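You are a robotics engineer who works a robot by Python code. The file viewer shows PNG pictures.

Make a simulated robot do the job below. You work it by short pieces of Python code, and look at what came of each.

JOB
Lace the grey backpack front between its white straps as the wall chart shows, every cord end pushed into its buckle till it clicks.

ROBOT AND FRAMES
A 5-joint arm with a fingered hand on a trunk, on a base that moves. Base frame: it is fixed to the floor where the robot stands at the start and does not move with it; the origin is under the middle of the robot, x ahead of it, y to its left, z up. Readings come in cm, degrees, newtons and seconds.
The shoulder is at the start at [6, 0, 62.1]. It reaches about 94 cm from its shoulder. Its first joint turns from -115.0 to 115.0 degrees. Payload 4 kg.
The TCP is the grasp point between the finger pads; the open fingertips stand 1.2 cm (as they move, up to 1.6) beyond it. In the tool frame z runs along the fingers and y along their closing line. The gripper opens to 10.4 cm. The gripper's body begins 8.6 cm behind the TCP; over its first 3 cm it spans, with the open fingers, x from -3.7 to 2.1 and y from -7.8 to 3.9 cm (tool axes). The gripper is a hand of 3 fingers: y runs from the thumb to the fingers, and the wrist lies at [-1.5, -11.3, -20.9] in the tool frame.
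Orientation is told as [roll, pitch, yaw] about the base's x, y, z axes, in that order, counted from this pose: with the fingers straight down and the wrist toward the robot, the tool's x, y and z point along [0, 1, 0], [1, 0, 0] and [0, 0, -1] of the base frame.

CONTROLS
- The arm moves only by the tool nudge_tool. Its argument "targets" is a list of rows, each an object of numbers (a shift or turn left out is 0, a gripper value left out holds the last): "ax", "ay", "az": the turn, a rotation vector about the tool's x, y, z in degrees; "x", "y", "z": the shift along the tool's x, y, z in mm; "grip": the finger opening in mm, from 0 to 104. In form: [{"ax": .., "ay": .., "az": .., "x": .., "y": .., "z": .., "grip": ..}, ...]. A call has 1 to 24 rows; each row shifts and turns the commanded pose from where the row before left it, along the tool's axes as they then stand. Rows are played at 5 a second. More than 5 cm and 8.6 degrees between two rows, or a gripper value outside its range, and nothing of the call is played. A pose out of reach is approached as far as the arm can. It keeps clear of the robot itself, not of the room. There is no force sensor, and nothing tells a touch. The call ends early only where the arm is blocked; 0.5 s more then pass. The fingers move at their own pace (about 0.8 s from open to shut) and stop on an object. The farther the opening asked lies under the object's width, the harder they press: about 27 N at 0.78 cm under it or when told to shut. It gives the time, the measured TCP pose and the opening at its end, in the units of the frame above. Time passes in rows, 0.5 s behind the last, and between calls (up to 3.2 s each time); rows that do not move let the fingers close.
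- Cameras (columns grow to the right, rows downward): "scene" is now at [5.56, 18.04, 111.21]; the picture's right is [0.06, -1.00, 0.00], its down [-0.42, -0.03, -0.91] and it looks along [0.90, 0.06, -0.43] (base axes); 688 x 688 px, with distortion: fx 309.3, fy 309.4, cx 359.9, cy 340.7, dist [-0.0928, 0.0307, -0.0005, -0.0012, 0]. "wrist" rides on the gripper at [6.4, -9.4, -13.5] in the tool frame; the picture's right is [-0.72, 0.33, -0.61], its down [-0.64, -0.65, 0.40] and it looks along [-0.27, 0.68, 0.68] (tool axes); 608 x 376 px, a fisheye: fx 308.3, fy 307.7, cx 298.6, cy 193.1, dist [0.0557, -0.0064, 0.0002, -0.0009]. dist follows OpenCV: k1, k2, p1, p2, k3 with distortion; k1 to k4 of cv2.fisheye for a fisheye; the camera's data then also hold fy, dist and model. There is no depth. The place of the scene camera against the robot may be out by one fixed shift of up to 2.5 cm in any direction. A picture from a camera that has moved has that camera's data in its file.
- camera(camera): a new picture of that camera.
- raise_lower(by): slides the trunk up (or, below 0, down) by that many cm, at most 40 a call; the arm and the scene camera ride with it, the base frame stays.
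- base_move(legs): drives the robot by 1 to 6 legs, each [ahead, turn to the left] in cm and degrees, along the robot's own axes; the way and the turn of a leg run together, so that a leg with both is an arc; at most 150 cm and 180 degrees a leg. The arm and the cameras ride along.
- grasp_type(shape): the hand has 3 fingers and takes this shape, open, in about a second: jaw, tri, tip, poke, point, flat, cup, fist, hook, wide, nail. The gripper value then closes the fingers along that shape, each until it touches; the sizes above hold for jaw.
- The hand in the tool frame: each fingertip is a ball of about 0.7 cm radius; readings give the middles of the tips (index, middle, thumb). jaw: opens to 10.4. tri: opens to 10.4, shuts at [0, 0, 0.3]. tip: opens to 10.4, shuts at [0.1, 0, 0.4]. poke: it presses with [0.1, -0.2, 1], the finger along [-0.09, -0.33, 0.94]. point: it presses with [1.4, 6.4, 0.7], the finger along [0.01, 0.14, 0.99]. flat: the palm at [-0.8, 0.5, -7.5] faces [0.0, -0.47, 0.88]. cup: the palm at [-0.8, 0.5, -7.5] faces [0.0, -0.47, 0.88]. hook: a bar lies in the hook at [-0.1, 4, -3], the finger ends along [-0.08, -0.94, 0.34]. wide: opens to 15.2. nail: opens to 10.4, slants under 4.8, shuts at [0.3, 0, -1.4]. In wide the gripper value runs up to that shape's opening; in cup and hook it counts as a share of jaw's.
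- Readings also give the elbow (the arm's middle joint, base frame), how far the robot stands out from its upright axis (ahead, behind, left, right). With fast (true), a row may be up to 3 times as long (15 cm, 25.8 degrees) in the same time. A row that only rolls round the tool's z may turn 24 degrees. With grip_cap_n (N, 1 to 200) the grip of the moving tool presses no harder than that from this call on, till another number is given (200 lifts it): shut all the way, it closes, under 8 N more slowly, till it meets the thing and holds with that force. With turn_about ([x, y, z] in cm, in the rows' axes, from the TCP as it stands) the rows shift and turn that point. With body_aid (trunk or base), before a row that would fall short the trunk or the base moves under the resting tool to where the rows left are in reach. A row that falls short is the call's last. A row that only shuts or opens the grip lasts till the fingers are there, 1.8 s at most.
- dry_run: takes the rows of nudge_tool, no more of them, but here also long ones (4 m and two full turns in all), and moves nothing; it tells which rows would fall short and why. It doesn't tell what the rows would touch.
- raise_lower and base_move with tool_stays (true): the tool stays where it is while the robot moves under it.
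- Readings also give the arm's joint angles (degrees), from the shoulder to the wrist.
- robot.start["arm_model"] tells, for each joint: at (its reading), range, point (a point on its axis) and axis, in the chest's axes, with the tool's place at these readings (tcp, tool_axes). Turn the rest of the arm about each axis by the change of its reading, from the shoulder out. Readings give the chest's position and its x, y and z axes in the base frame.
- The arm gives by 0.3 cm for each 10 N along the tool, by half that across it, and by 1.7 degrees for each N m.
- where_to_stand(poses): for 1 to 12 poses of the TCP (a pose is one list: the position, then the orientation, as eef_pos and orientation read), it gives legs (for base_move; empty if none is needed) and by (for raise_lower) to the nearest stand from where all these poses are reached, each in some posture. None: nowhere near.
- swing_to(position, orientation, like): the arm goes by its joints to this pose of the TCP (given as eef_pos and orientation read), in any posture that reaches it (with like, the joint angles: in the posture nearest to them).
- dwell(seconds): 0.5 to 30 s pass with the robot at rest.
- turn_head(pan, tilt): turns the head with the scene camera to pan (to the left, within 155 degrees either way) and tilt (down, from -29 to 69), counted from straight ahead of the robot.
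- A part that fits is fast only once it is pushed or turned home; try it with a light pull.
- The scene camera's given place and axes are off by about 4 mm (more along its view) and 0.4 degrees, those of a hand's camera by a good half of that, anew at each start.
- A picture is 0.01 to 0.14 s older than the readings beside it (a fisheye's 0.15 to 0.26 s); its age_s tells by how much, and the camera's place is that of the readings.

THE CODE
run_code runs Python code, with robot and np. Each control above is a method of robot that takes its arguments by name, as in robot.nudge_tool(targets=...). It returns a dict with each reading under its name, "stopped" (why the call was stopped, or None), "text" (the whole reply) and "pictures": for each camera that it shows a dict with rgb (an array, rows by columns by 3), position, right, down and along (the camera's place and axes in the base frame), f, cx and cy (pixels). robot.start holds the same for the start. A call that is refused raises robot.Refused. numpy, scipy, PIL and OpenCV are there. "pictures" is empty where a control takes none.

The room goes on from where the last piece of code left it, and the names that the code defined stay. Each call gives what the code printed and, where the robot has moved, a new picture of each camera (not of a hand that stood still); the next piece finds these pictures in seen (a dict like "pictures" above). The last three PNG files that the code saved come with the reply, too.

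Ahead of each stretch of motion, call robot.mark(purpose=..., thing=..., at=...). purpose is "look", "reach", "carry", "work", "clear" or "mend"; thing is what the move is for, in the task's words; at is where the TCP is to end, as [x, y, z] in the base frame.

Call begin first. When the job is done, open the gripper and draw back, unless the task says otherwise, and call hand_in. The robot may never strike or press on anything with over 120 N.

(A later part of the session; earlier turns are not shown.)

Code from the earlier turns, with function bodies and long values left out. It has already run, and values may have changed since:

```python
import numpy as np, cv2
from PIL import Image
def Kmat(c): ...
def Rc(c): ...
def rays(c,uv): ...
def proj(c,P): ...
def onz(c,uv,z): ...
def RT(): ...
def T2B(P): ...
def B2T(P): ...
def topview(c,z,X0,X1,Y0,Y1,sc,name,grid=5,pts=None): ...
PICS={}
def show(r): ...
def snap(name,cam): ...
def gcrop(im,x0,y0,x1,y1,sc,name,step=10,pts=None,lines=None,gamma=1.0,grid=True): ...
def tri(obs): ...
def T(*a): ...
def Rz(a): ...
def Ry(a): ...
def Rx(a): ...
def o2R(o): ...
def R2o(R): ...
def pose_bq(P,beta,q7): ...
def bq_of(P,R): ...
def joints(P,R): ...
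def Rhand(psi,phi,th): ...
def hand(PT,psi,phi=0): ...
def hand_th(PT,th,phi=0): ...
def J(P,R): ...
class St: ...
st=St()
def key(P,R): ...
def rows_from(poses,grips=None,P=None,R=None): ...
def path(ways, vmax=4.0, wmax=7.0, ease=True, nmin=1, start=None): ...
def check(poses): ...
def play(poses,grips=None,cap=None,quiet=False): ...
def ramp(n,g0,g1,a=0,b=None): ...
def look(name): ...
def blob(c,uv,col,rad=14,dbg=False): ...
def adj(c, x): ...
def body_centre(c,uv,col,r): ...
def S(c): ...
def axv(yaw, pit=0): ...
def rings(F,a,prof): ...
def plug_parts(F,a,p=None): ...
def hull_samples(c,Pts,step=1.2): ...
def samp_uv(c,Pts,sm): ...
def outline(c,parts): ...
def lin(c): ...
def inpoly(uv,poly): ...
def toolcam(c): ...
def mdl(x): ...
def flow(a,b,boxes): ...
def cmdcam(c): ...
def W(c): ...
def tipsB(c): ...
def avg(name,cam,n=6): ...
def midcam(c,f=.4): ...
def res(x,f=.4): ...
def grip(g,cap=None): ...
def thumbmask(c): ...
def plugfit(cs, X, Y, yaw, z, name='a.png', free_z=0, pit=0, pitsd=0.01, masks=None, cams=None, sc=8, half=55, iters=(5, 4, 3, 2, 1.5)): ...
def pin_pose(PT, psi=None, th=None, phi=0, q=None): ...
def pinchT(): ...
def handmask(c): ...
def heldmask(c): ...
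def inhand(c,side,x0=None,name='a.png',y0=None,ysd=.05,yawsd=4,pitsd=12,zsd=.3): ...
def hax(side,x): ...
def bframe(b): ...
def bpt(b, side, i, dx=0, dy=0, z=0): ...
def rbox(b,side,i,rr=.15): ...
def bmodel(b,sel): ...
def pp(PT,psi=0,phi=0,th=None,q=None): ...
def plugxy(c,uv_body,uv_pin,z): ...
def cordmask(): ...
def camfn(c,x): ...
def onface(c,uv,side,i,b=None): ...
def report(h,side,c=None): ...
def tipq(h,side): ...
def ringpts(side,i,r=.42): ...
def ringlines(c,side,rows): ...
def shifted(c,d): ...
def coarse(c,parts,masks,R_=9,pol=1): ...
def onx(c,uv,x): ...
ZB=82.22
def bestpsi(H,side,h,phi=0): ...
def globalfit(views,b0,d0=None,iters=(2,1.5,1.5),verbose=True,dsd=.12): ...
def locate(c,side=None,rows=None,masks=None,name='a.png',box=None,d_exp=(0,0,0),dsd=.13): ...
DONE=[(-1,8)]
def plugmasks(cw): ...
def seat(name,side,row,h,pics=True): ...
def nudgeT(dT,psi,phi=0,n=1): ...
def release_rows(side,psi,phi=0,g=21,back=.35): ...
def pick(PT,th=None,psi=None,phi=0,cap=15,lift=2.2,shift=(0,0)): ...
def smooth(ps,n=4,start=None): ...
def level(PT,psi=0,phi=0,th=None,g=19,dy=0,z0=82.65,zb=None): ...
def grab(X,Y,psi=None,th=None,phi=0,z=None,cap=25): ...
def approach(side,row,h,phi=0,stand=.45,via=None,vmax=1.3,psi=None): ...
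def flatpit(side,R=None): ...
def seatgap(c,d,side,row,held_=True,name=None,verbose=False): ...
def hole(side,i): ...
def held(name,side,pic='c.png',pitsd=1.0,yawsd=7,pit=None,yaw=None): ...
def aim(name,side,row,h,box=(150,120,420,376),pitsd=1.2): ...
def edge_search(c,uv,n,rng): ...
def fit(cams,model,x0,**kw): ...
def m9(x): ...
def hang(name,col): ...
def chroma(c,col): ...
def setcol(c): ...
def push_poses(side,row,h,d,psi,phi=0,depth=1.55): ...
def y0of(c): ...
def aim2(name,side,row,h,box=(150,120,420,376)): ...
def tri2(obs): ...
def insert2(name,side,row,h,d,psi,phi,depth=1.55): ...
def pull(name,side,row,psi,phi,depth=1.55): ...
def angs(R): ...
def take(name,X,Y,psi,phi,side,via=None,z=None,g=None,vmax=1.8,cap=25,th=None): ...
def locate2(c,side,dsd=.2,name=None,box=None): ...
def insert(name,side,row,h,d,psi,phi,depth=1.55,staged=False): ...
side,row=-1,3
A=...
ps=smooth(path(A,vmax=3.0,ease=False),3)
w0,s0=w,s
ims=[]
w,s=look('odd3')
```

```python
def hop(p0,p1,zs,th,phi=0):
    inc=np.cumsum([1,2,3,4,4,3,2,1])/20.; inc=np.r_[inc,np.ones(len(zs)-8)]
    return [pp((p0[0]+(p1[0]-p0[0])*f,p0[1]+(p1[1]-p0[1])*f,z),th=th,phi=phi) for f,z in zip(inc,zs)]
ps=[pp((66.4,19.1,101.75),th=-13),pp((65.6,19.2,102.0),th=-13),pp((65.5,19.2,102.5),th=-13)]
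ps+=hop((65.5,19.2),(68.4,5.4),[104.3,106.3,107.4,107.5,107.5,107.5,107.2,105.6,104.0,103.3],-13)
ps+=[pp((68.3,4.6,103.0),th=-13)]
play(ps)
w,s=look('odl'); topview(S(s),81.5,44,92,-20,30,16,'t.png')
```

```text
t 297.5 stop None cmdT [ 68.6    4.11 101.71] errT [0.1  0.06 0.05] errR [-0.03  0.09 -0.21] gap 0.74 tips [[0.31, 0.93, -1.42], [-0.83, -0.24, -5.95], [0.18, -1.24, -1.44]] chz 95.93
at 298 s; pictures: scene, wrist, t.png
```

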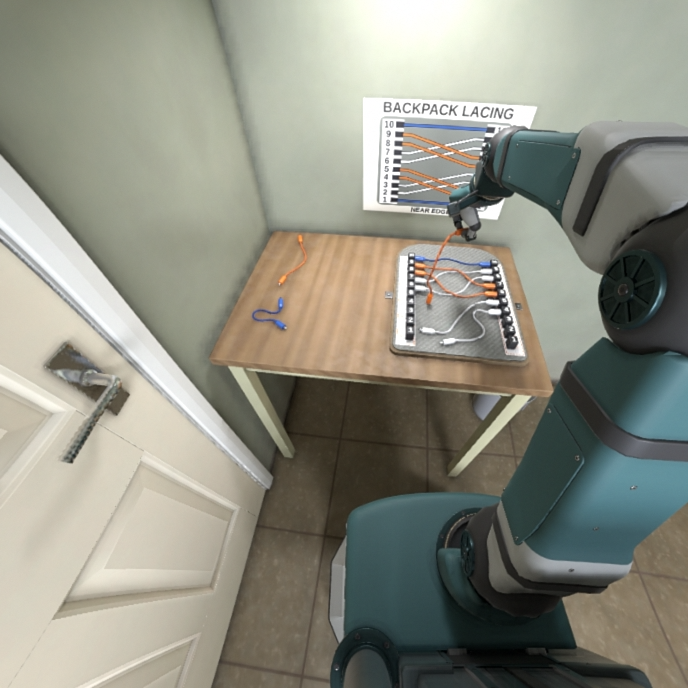

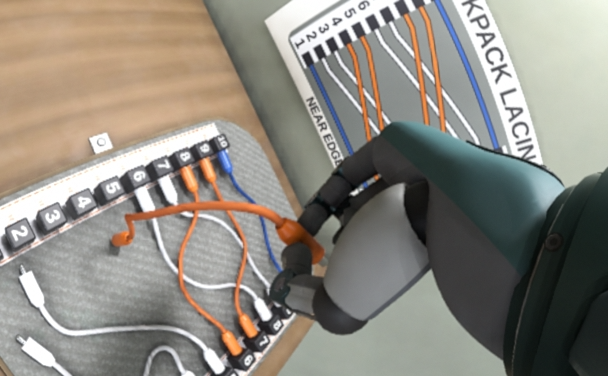

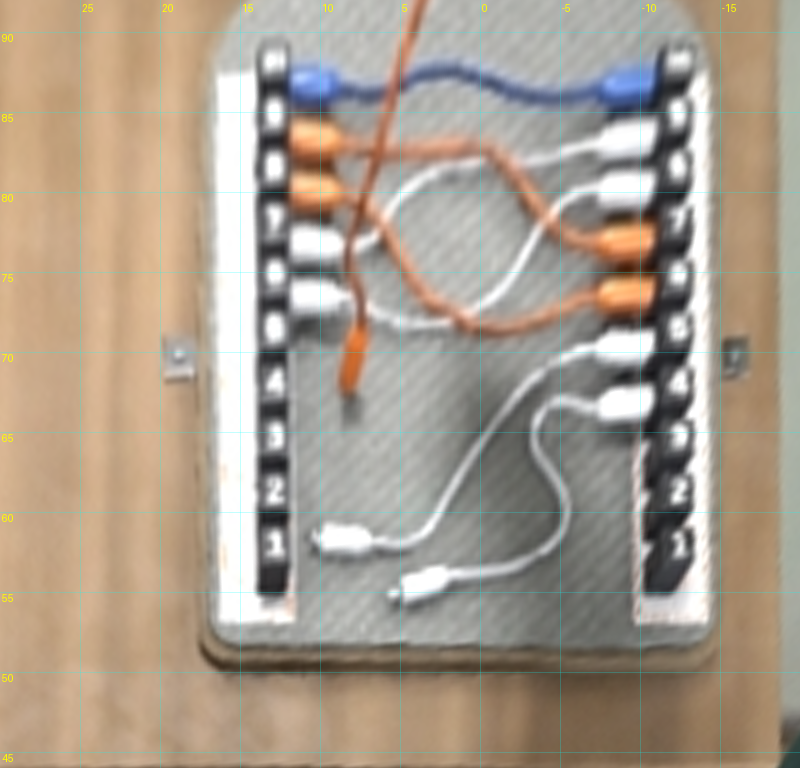

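```python
h=inhand(w,side,[.3,-.1,-1.4,3,13],name=None,pitsd=2,yawsd=7,zsd=1,y0=-.1); print(h)
phi=-4; H=hole(side,row); hh=h.copy()
psi,e=bestpsi(H,side,hh,phi); q=tipq(hh,side); print(psi,e)
robot.mark(purpose='carry',thing='orange cord, end for buckle R3',at=T2B(H+[0,2.8,-1.3]).tolist())
ways=[pp((67.6,-1,103.0),th=-12),pp((67,-5.3,100.2),th=-11),pp((66,-8,94.5),th=-10,phi=-1),pp((63.5,-7.2,88.3),th=-9,phi=-3),pp(H+[0.2,1.5,1.5],psi=psi,phi=phi,q=q),pp(H+[0,1.0,.25],psi=psi,phi=phi,q=q)]
ps=path(ways,vmax=2.4); ps+=[pp(H+[0,.5,.15],psi=psi,phi=phi,q=q)]; print(len(ps))
play(ps)
h,d,h2=aim2('r3b',side,row,h); topview(S(PICS['sr3b']),81.5,44,92,-20,30,16,'t.png')
```

```text
fit [ 0.26 -0.07 -1.24  5.61 14.21] sd [0.03 0.05 0.06 1.29 1.1 ] n 85 rms 0.36
[ 0.26 -0.07 -1.24  5.61 14.21]
-1.2001110482191333 6.932603065211295
15
t 301.0 stop None cmdT [62.08 -7.56 82.26] errT [ 0.18  0.06 -0.  ] errR [ 0.13 -0.1  -0.09] gap 0.75 tips [[0.43, 0.9, -1.45], [-0.83, -0.24, -5.95], [0.18, -1.24, -1.44]] chz 95.93
fit [ 0.31 -0.11 -1.33  4.95 11.38] sd [0.03 0.04 0.05 1.05 0.91] n 88 rms 0.32
offset [ 0.05  0.12 -0.15] sd [0.03 0.06 0.05] n 161 rms 0.24
tip-hole [-0.04  0.67  0.19] yaw err 3.9 pitch -2.9
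fit [ 0.24  0.   -1.18  2.16  7.98] sd [0.07 0.11 0.14 2.14 2.51] n 88 rms 0.27
free-fit tip minus fit tip [-0.   -0.1   0.01]
at 301 s; pictures: scene, wrist, b.png, a.png, t.png
```

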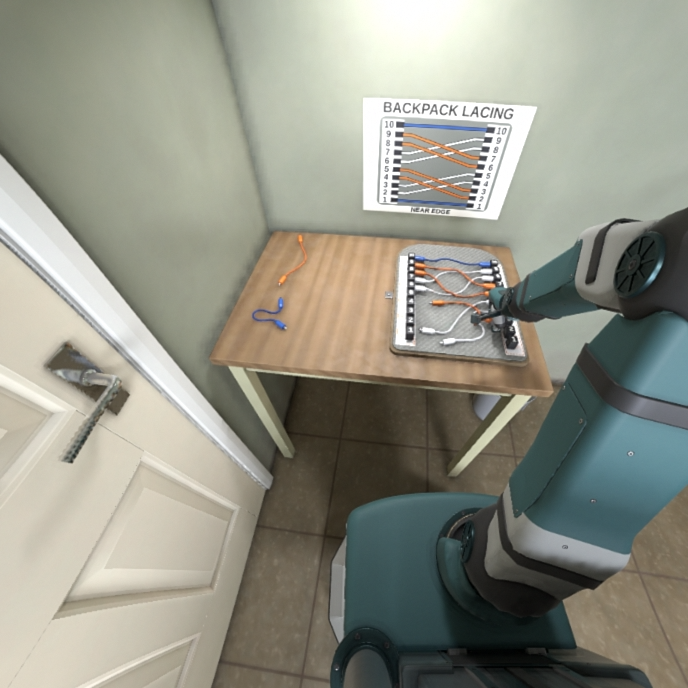

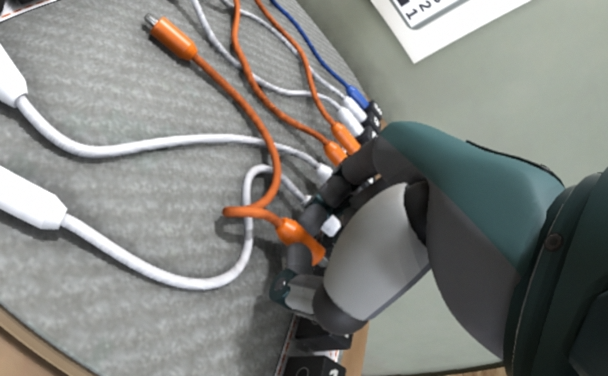

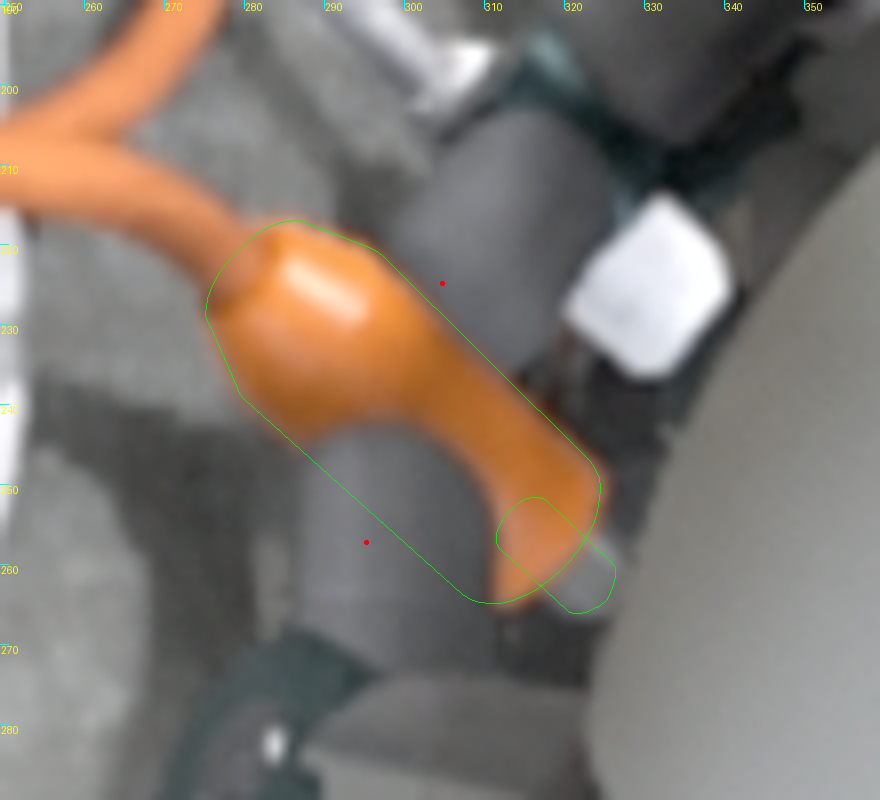

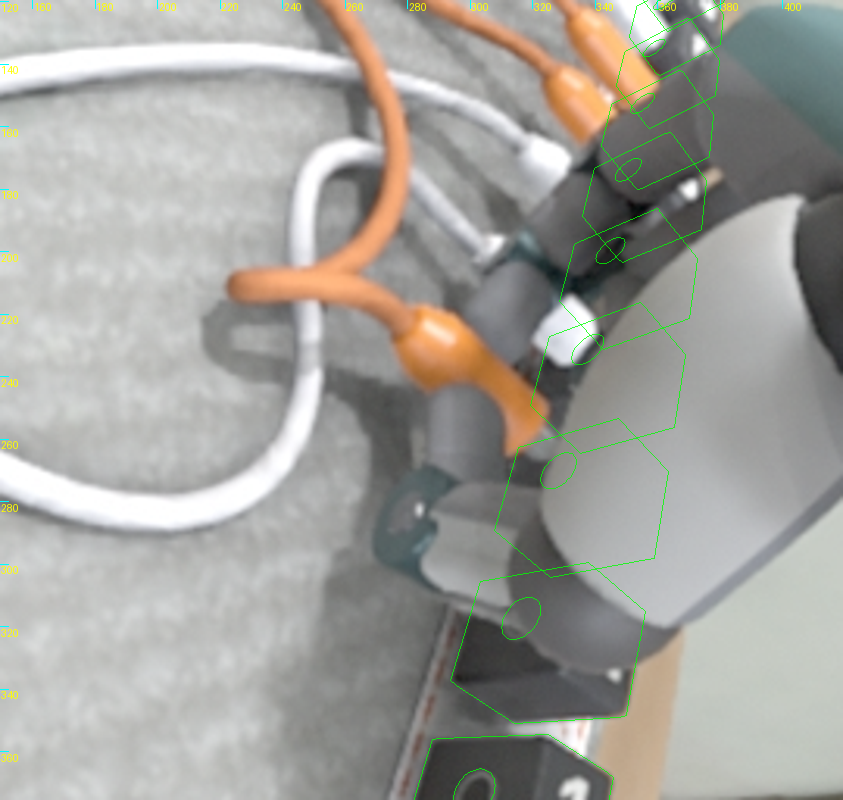

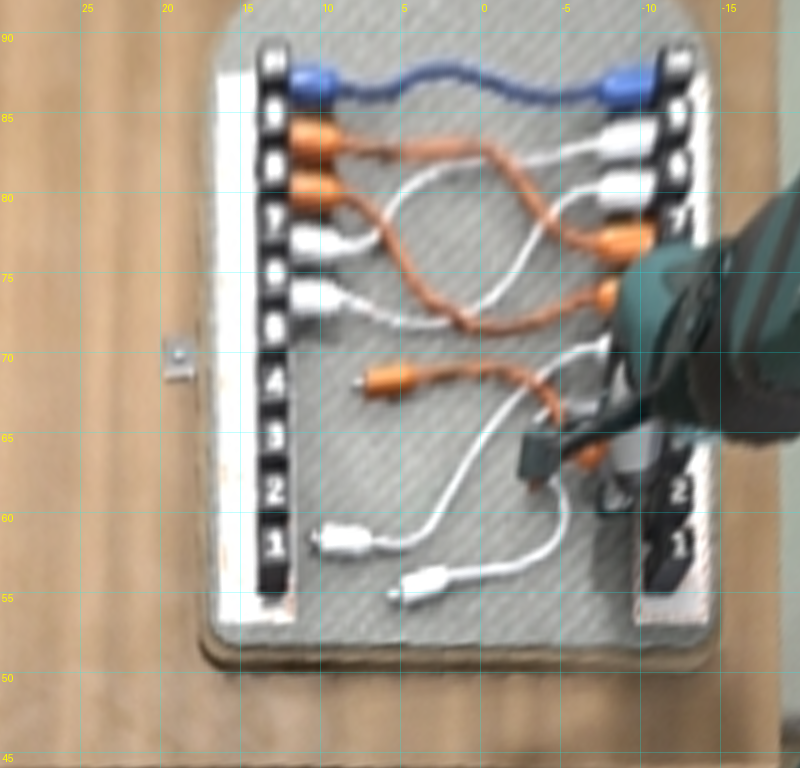

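```python
h=(h+h2)/2; psi=-2.3
robot.mark(purpose='work',thing='orange cord end into buckle R3',at=T2B(H+[0,1.5,-1.3]).tolist())
ok=insert('r3i',side,row,h,d,psi,phi,depth=1.55); print(ok)
```

```text
t 303.0 stop None cmdT [62.2  -9.63 81.97] errT [-0.02  0.67  0.13] errR [-0.1  -0.6   0.29] gap 0.63 tips [[0.48, 0.77, -1.46], [-0.83, -0.24, -5.95], [0.26, -1.21, -1.62]] chz 96.08
offset [-0.04 -0.14  0.06] sd [0.03 0.06 0.06] n 168 rms 0.25
pushed: gap [-0.12 -0.05 -0.01] d [-0.05  0.47 -0.02]
t 304.0 stop None cmdT [62.2  -8.56 81.96] errT [-0.03 -0.15  0.28] errR [ 0.09 -0.5  -0.19] gap 0.68 tips [[0.45, 0.89, -1.42], [-0.83, -0.24, -5.95], [0.18, -1.22, -1.51]] chz 95.97
offset [-0.04 -0.32 -0.1 ] sd [0.03 0.06 0.06] n 170 rms 0.23
pulled: gap [-0.08 -0.11 -0.08] hand held back by 0.32
True
at 304 s; pictures: scene, wrist, a.png, b.png
```

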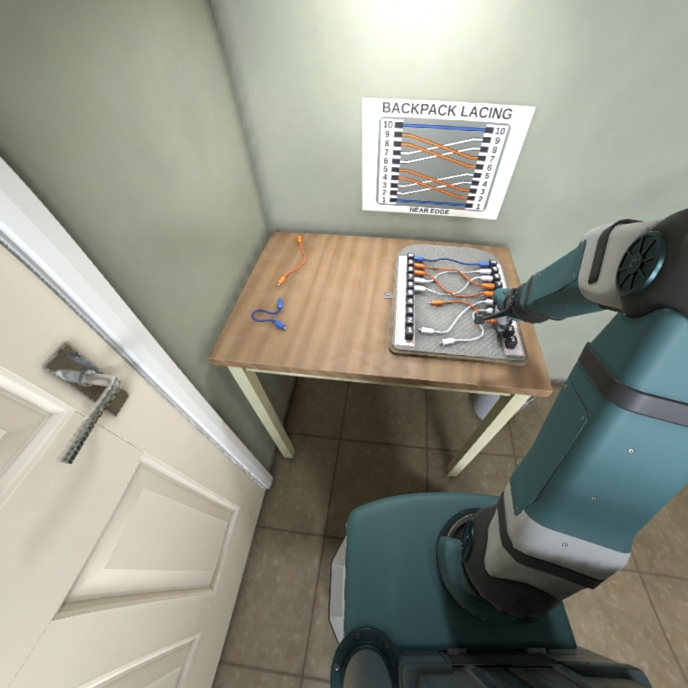

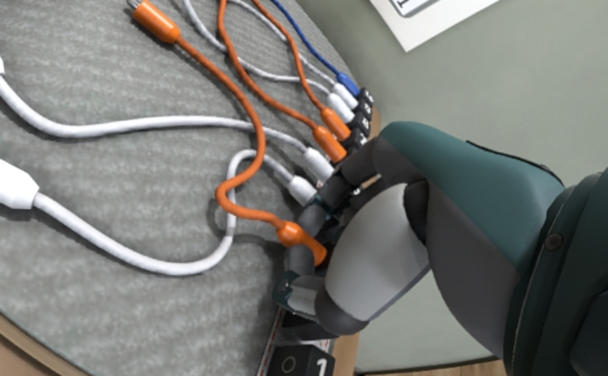

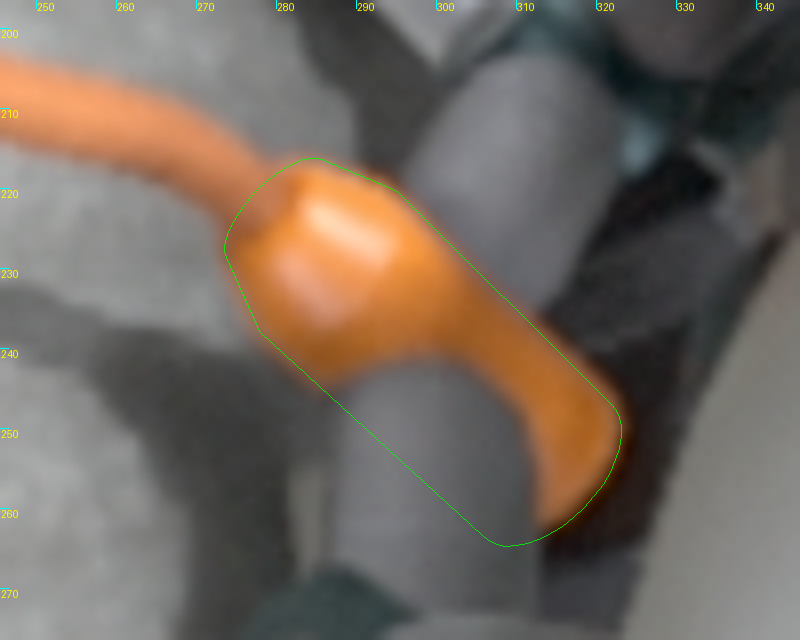

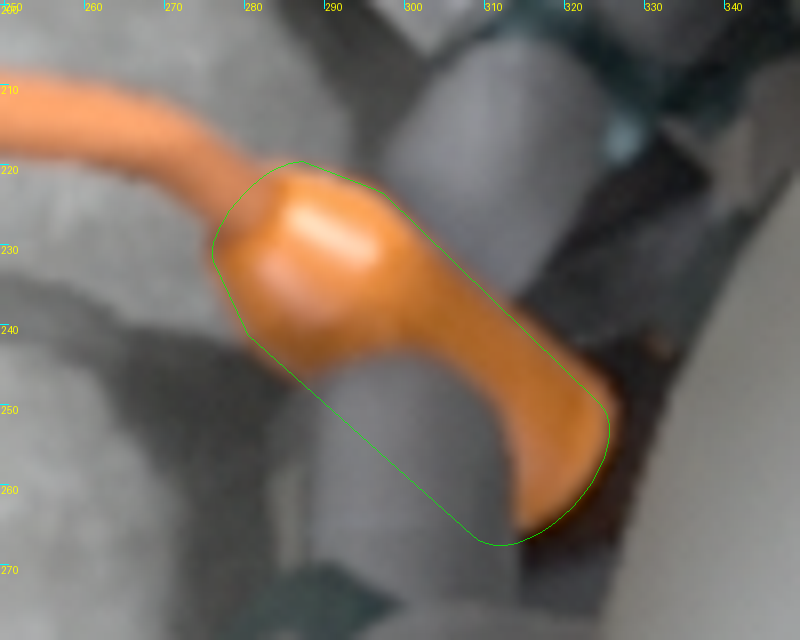

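```python
DONE.append((-1,3))
x=plugfit([PICS['wr3b'],PICS['sr3b']],67.5,5.7,97,82.17,half=30,iters=(8,6,5,4,3,2,1.5)); print(x)
hn=np.array([.27,-.1,-1.35,-3,0.])
for pit in (3,6,9):
    hn[4]=pit; ps_,e=bestpsi(hole(1,5),1,hn,-4); print(pit,ps_,e, pin_pose(hole(1,5),psi=ps_,phi=-4,q=tipq(hn,1))[2])
print([ (p_,round(pin_pose((x[0],x[1],ZB),psi=p_,phi=-4)[2],1)) for p_ in (-9,-6,-3,0,3)])
robot.mark(purpose='clear',thing='orange cord end in buckle R3',at=T2B([62,-7.8,84.5]).tolist())
ps,gs,p0=release_rows(side,psi,phi,g=19)
up=path([pp(p0+[-.2,.4,2.2],psi=psi,phi=phi)],start=ps[-1],vmax=1.2,ease=False)
play(ps+up,gs+[None]*len(up),cap=25)
X,Y=x[:2]; psi,phi=-4,-4
robot.mark(purpose='reach',thing='orange cord, end for buckle L5',at=T2B([X,Y,80.9]).tolist())
ps=path([pp((64,-2,86.8),psi=-3,phi=phi),pp((X,Y,84.8),psi=psi,phi=phi)],vmax=3.2)
play(ps,ramp(len(ps),19,23))
side,row=1,5
w,s=look('l5v'); x=plugfit([w],X,Y,x[2],82.17,name='b.png'); print(x)
```

```text
fit [ 67.66   5.89 100.77  82.17  -0.  ] sd [0.01 0.02 0.78 0.   0.01] n 128 rms 0.29
[ 67.66   5.89 100.77  82.17  -0.  ]
3 -0.8485604879047138 3.3810311500757617 5.808994524107504
6 -2.2617188297644595 0.9490672591869862 6.937759616397483
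9 -3.69316346639 1.4742859335221328 8.09611594449423
[(-9, 9.3), (-6, 6.9), (-3, 4.5), (0, 2.2), (3, -0.2)]
t 305.5 stop None cmdT [62.   -8.51 84.16] errT [ 0.23 -0.12 -0.08] errR [0.1  0.1  0.01] gap 2.14 tips [[0.19, 1.8, -1.3], [-0.77, -0.37, -4.8], [0.33, -1.84, -1.5]] chz 96.01
t 307.3 stop None cmdT [67.87  5.74 83.41] errT [ 0.08 -0.16 -0.08] errR [ 0.03  0.2  -0.2 ] gap 2.18 tips [[0.19, 1.87, -1.33], [-0.79, -0.45, -4.7], [0.36, -1.88, -1.46]] chz 96.02
fit [ 67.49   5.88 101.33  82.17   0.  ] sd [0.02 0.02 1.11 0.   0.01] n 57 rms 0.19
[ 67.49   5.88 101.33  82.17   0.  ]
at 307 s; pictures: scene, wrist, a.png, b.png
```

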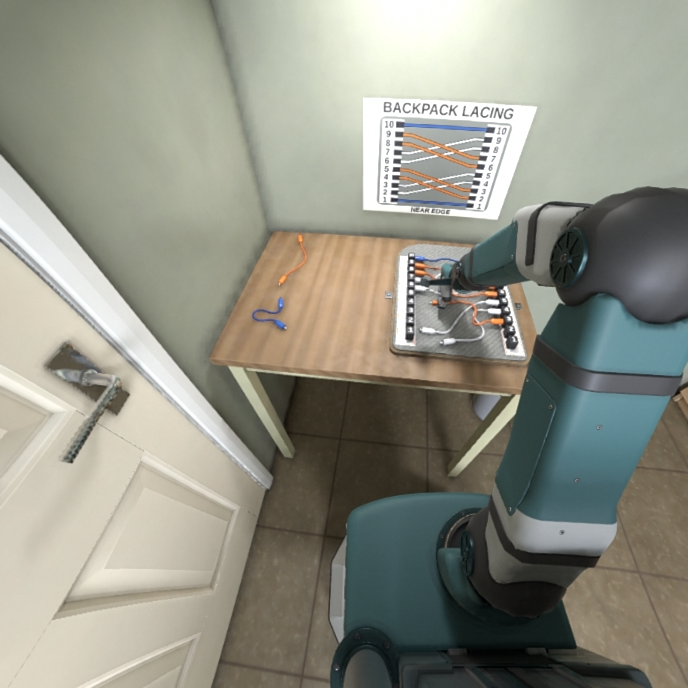

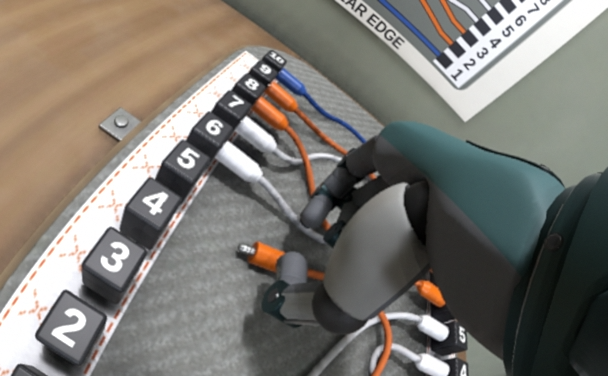

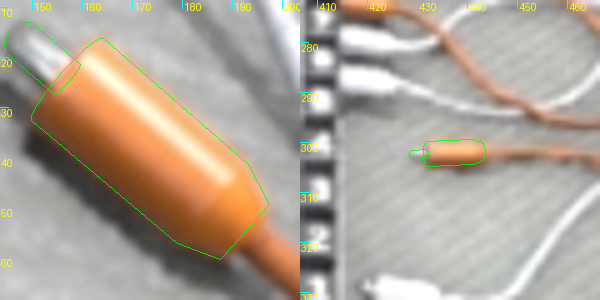

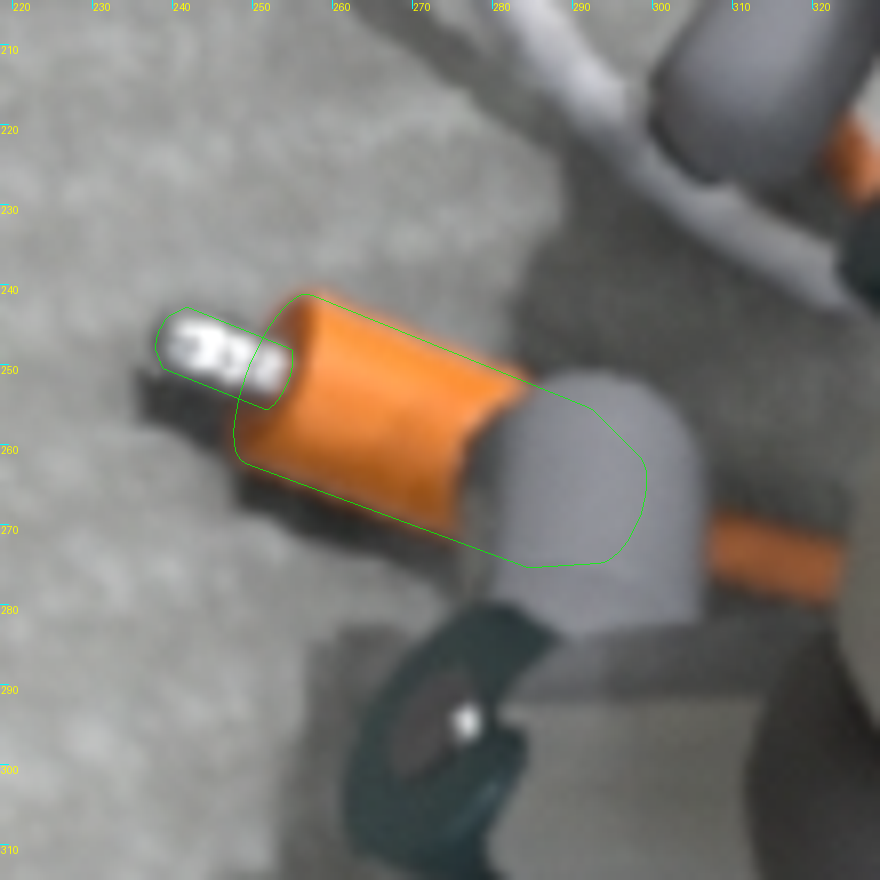

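```python
psi=-5.5
h=take('l5h',67.55,5.8,psi,phi,side,vmax=1.5)
H=hole(side,row); hh=h.copy(); hh[3]=np.clip(h[3],-6,0)
robot.mark(purpose='carry',thing='orange cord, end for buckle L5',at=T2B(H+[0,-2.8,-1.3]).tolist())
psi=approach(side,row,hh,phi,stand=.5,via=[H+[-.7,-2.9,0.0]],vmax=1.4)
h,d,h2=aim2('l5b',side,row,h,box=(150,120,400,376))
```

```text
t 309.6 stop None cmdT [67.76  5.68 80.85] errT [ 0.15 -0.02  0.1 ] errR [ 0.09 -0.01  0.01] gap 0.67 tips [[0.45, 0.9, -1.47], [-0.78, -0.27, -5.32], [0.33, -1.09, -1.64]] chz 96.02
fit [ 0.34 -0.06 -1.33 -6.42  6.31] sd [0.03 0.04 0.05 0.84 0.95] n 92 rms 0.22
centre [67.62  5.87 82.2 ] yaw 90.9 pitch -0.4 tip [67.58  8.28 82.19]
[ 0.34 -0.06 -1.33 -6.42  6.31] 6.408679098849691
psi -4.4 misalign 2.4
t 310.9 stop None cmdT [68.66  9.07 81.74] errT [ 0.2  -0.31 -0.  ] errR [ 0.11 -0.01 -0.41] gap 0.51 tips [[0.25, 0.86, -1.32], [-0.76, -0.18, -5.82], [0.33, -1.09, -1.64]] chz 96.02
fit [ 0.33 -0.06 -1.21 -5.54  4.54] sd [0.03 0.04 0.05 1.01 1.11] n 91 rms 0.3
offset [ 0.19 -0.31 -0.2 ] sd [0.01 0.   0.03] n 385 rms 0.26
tip-hole [ 0.22 -0.81 -0.14] yaw err 1.4 pitch 3.2
fit [ 0.34 -0.1  -1.26 -9.39 -0.49] sd [0.05 0.09 0.12 1.68 2.35] n 89 rms 0.22
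free-fit tip minus fit tip [-0.22 -0.03  0.25]
at 311 s; pictures: scene, wrist, c.png, b.png, a.png
```

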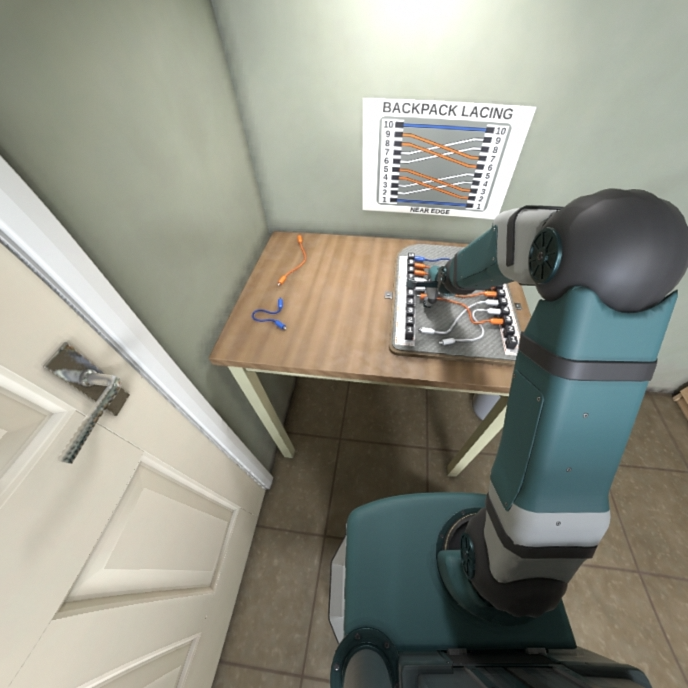

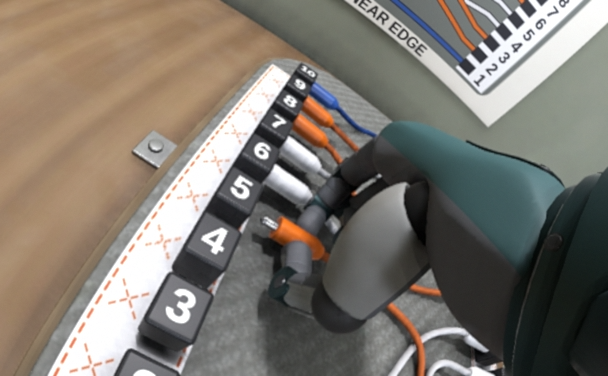

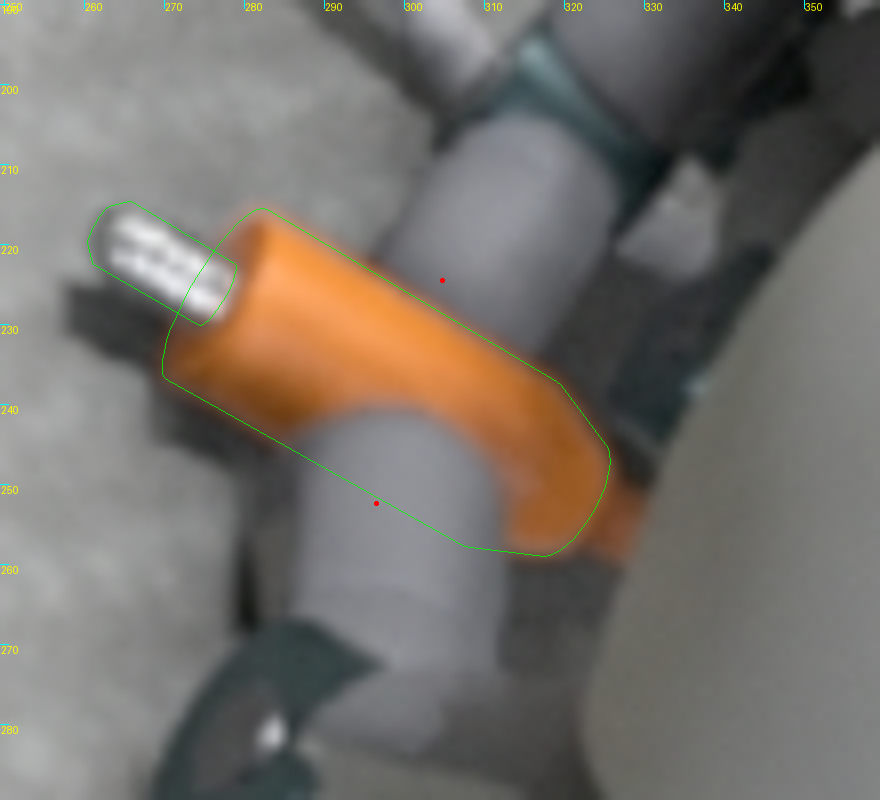

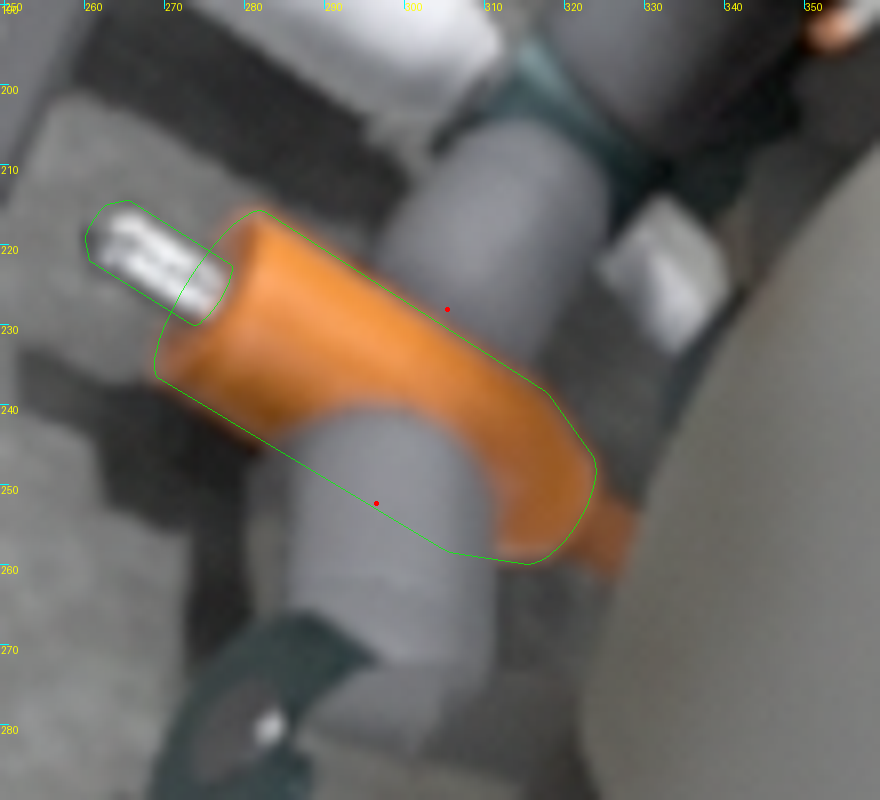

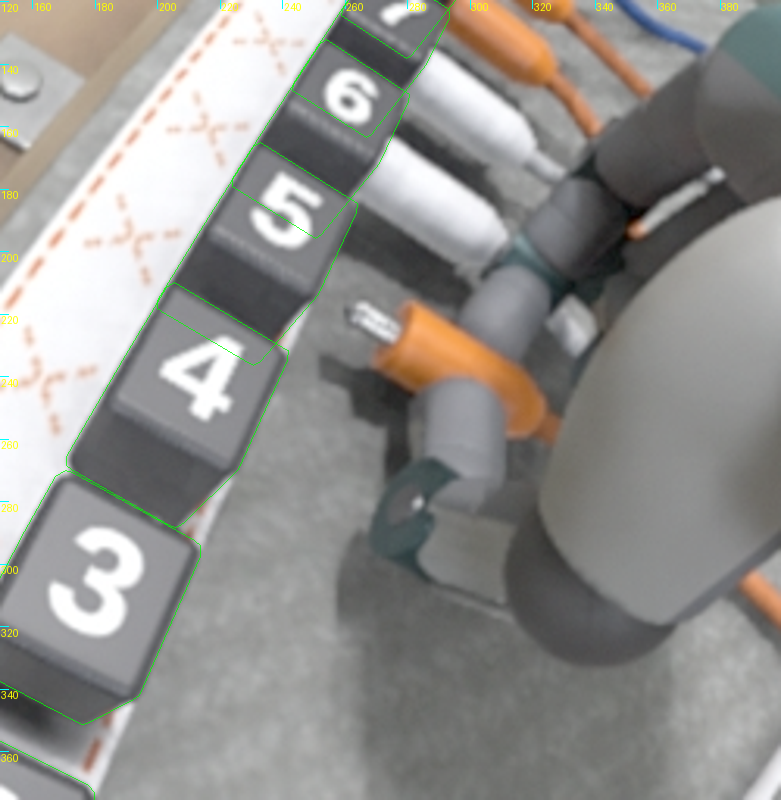

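```python
h=h*.6+h2*.4
robot.mark(purpose='work',thing='orange cord end into buckle L5',at=T2B(H+[0,-1.5,-1.3]).tolist())
ok=insert('l5i',side,row,h,d,psi,phi,depth=1.65,staged=True); print(ok)
```

```text
t 312.1 stop None cmdT [68.49 10.25 81.82] errT [ 0.07 -0.24  0.16] errR [ 0.12 -0.41 -0.4 ] gap 0.47 tips [[0.36, 0.77, -1.28], [-0.76, -0.18, -5.82], [0.35, -1.17, -1.56]] chz 96.0
fit [ 0.22 -0.07 -1.19 -8.4   0.02] sd [0.03 0.04 0.05 1.23 1.6 ] n 88 rms 0.26
offset [ 0.12 -0.06  0.02] sd [0.01 0.01 0.03] n 398 rms 0.41
half way: tip [-0.14  0.26  0.25]
t 313.2 stop None cmdT [68.42 11.27 81.92] errT [ 0.19 -0.5   0.26] errR [ 0.29 -0.43 -0.69] gap 0.49 tips [[0.36, 0.77, -1.28], [-0.76, -0.18, -5.82], [0.17, -1.19, -1.56]] chz 95.91
offset [ 0.15 -0.13 -0.08] sd [0.02 0.01 0.05] n 402 rms 0.43
pushed: gap [ 0.03 -0.01 -0.02] d [ 0.25 -0.58 -0.16]
t 314.3 stop None cmdT [68.42 10.09 81.92] errT [ 0.13  0.12 -0.03] errR [ 0.04 -0.3  -0.01] gap 0.46 tips [[0.37, 0.84, -1.29], [-0.76, -0.18, -5.82], [0.47, -1.4, -1.38]] chz 96.03
offset [ 0.15  0.29 -0.02] sd [0.01 0.01 0.03] n 413 rms 0.22
pulled: gap [ 0.13 -0.05 -0.05] hand held back by 0.29
True
at 314 s; pictures: scene, wrist, a.png, b.png
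```

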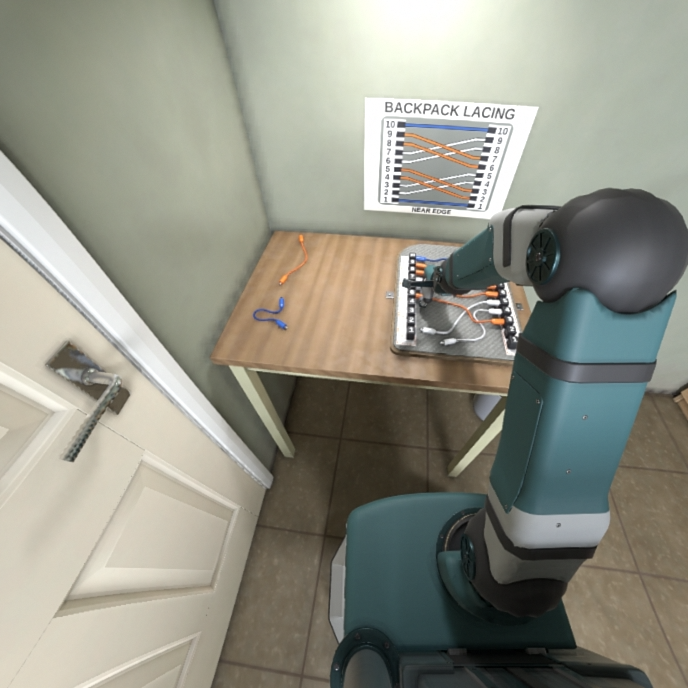

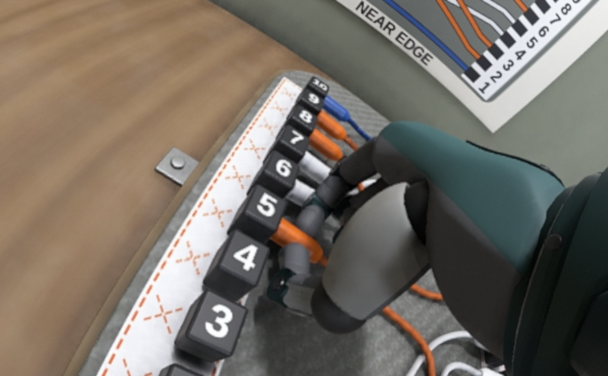

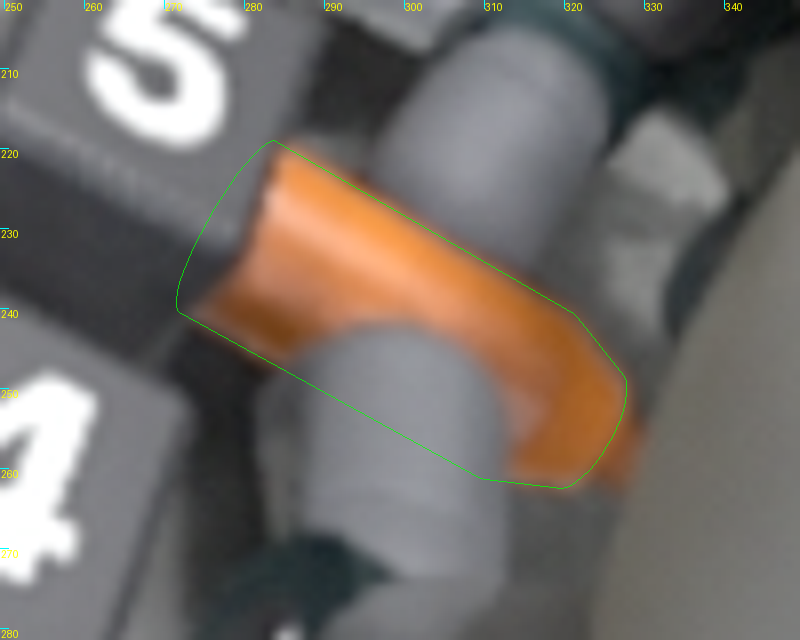

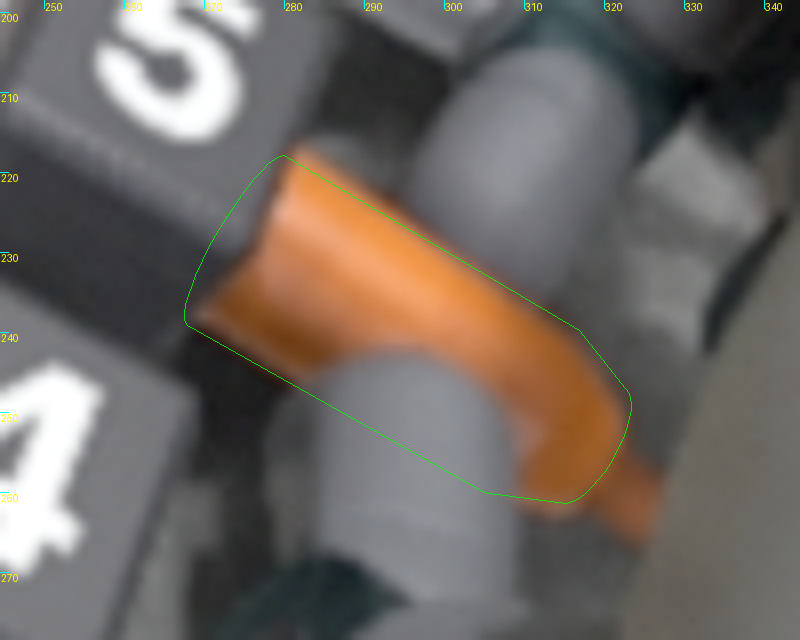

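```python
DONE.append((1,5))
x=plugfit([PICS['wodd3'],PICS['sl5ib']],73.8,49.9,170,80.55,half=30,iters=(6,5,4,3,2,1.5)); print(x)
xf=plugfit([PICS['wodd3'],PICS['sl5ib']],94.3,49.6,20,80.55,half=30,name=None); print(xf)
print([ (p_,round(pin_pose((x[0],x[1],80.6),psi=p_,phi=-1)[2],1)) for p_ in (30,35,40,45,50)])
hn=np.array([.27,-.1,-1.35,-3,0.])
for pit in (-6,-3,0,3):
    hn[4]=pit; ps_,e=bestpsi(hole(1,4),1,hn,-4); print(pit,ps_,e)
robot.mark(purpose='clear',thing='orange cord end in buckle L5',at=T2B([68.4,10,84.5]).tolist())
ps,gs,p0=release_rows(side,psi,phi,g=19)
up=path([pp(p0+[-.2,-.3,2.2],psi=psi,phi=phi)],start=ps[-1],vmax=1.2,ease=False)
play(ps+up,gs+[None]*len(up),cap=25)
X,Y=x[:2]; psi,phi=float(x[2]-90-37),-1
robot.mark(purpose='reach',thing='orange cord for L4 to R2',at=T2B([X,Y,79.3]).tolist())
ps=path([pp((69,14,88.3),psi=2,phi=-3),pp((72.5,41,87.5),psi=psi-7,phi=-1),pp((X,Y,83.7),psi=psi,phi=phi)],vmax=4.5,wmax=8); print(len(ps))
play(ps,ramp(len(ps),19,32))
w,s=look('ocv'); x=plugfit([w],X,Y,x[2],80.55,name='b.png'); print(x,angs(st.R))
```

```text
fit [ 73.31  49.6  168.55  80.55  -0.  ] sd [0.04 0.03 2.02 0.   0.01] n 68 rms 0.3
[ 73.31  49.6  168.55  80.55  -0.  ]
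fit [93.62 49.49 19.44 80.55 -0.  ] sd [0.11 0.06 2.25 0.   0.01] n 46 rms 0.33
[93.62 49.49 19.44 80.55 -0.  ]
[(30, 5.1), (35, 1.4), (40, -2.3), (45, -6.0), (50, -9.8)]
-6 3.5398679731800944 10.941853807521278
-3 2.1045991237750217 8.495257289776587
0 0.6985592003377641 6.050774127820764
3 -0.7119739760171541 3.6106966347104965
t 315.8 stop None cmdT [68.22 10.15 84.12] errT [ 0.12 -0.06  0.02] errR [ 0.11  0.09 -0.21] gap 2.21 tips [[0.19, 1.87, -1.41], [-0.9, -0.44, -4.73], [0.24, -1.82, -1.51]] chz 95.98
11
t 318.5 stop None cmdT [73.64 49.44 82.34] errT [ 0.1  -0.14  0.14] errR [ 0.02 -0.25 -0.05] gap 3.27 tips [[0.24, 2.27, -1.42], [-0.9, -0.44, -4.73], [0.26, -2.41, -1.47]] chz 95.99
fit [ 73.29  49.62 167.2   80.55   0.  ] sd [0.02 0.01 0.59 0.   0.01] n 85 rms 0.36
[ 73.29  49.62 167.2   80.55   0.  ] (np.float64(-3.4478573122231513), np.float64(1.0000000000000204), np.float64(41.48861137189914))
at 318 s; pictures: scene, wrist, a.png, b.png
```

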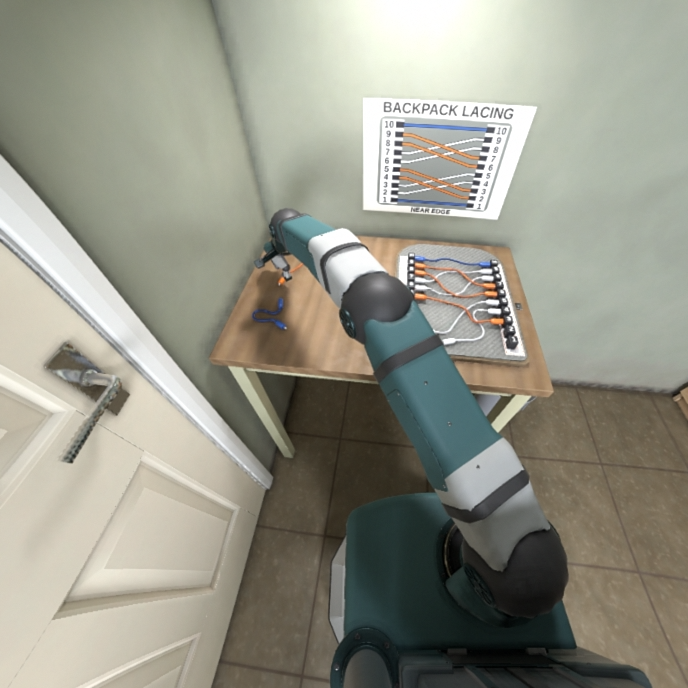

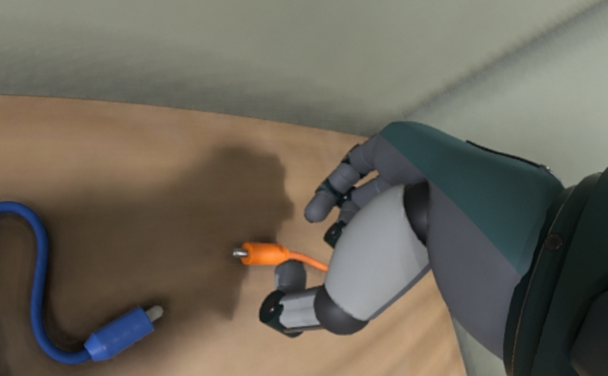

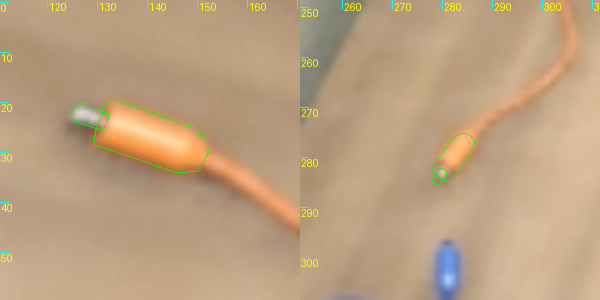

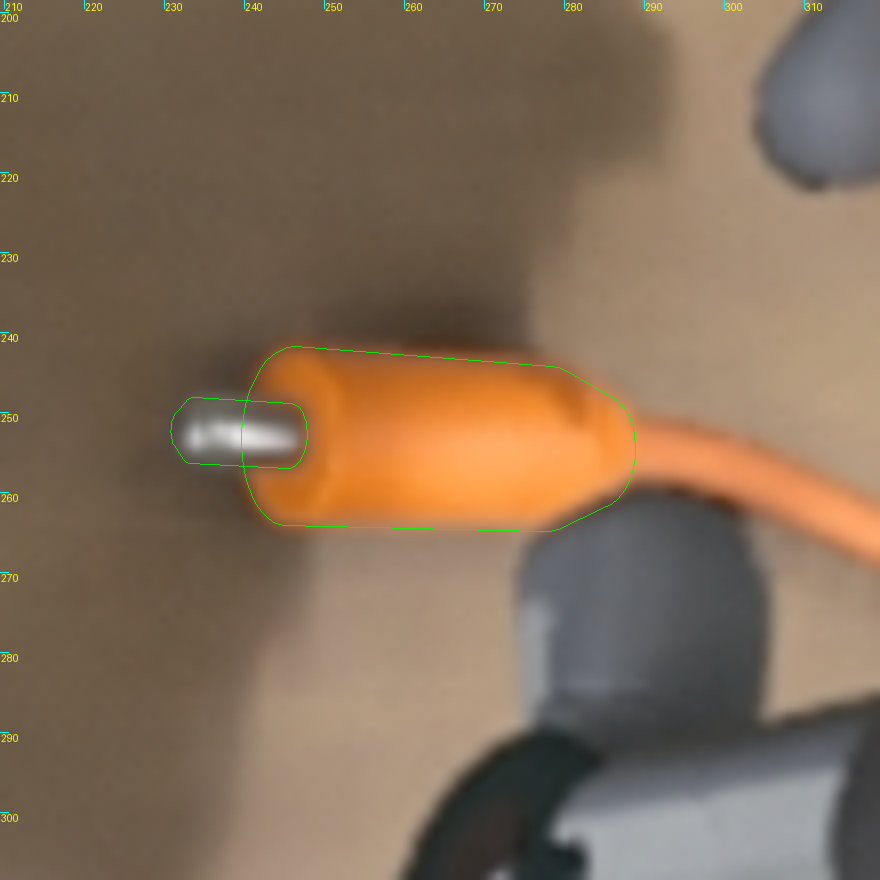

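```python
side,row=1,4; psi=38.3
X,Y=73.27,49.6
ps=path([pp((X,Y,80.6),psi=psi,phi=phi)],vmax=1.5)
play(ps+[ps[-1]]*5,[None]*len(ps)+[0]*5,cap=22)
h=held('och',side); print(h,st.pit)
```

```text
t 321.7 stop None cmdT [73.56 49.47 79.23] errT [0.23 0.1  0.06] errR [ 0.01 -0.12 -0.1 ] gap 0.7 tips [[0.54, 0.96, -1.45], [-0.83, -0.28, -5.5], [0.29, -1.18, -1.61]] chz 95.99
fit [  0.37  -0.05  -1.36 -17.98  -2.29] sd [0.03 0.04 0.05 0.81 0.85] n 88 rms 0.38
centre [73.26 49.73 80.58] yaw 146.3 pitch 1.0 tip [71.26 51.06 80.62]
[  0.37  -0.05  -1.36 -17.98  -2.29] -1.0347654488666802
at 322 s; pictures: scene, wrist, c.png
```

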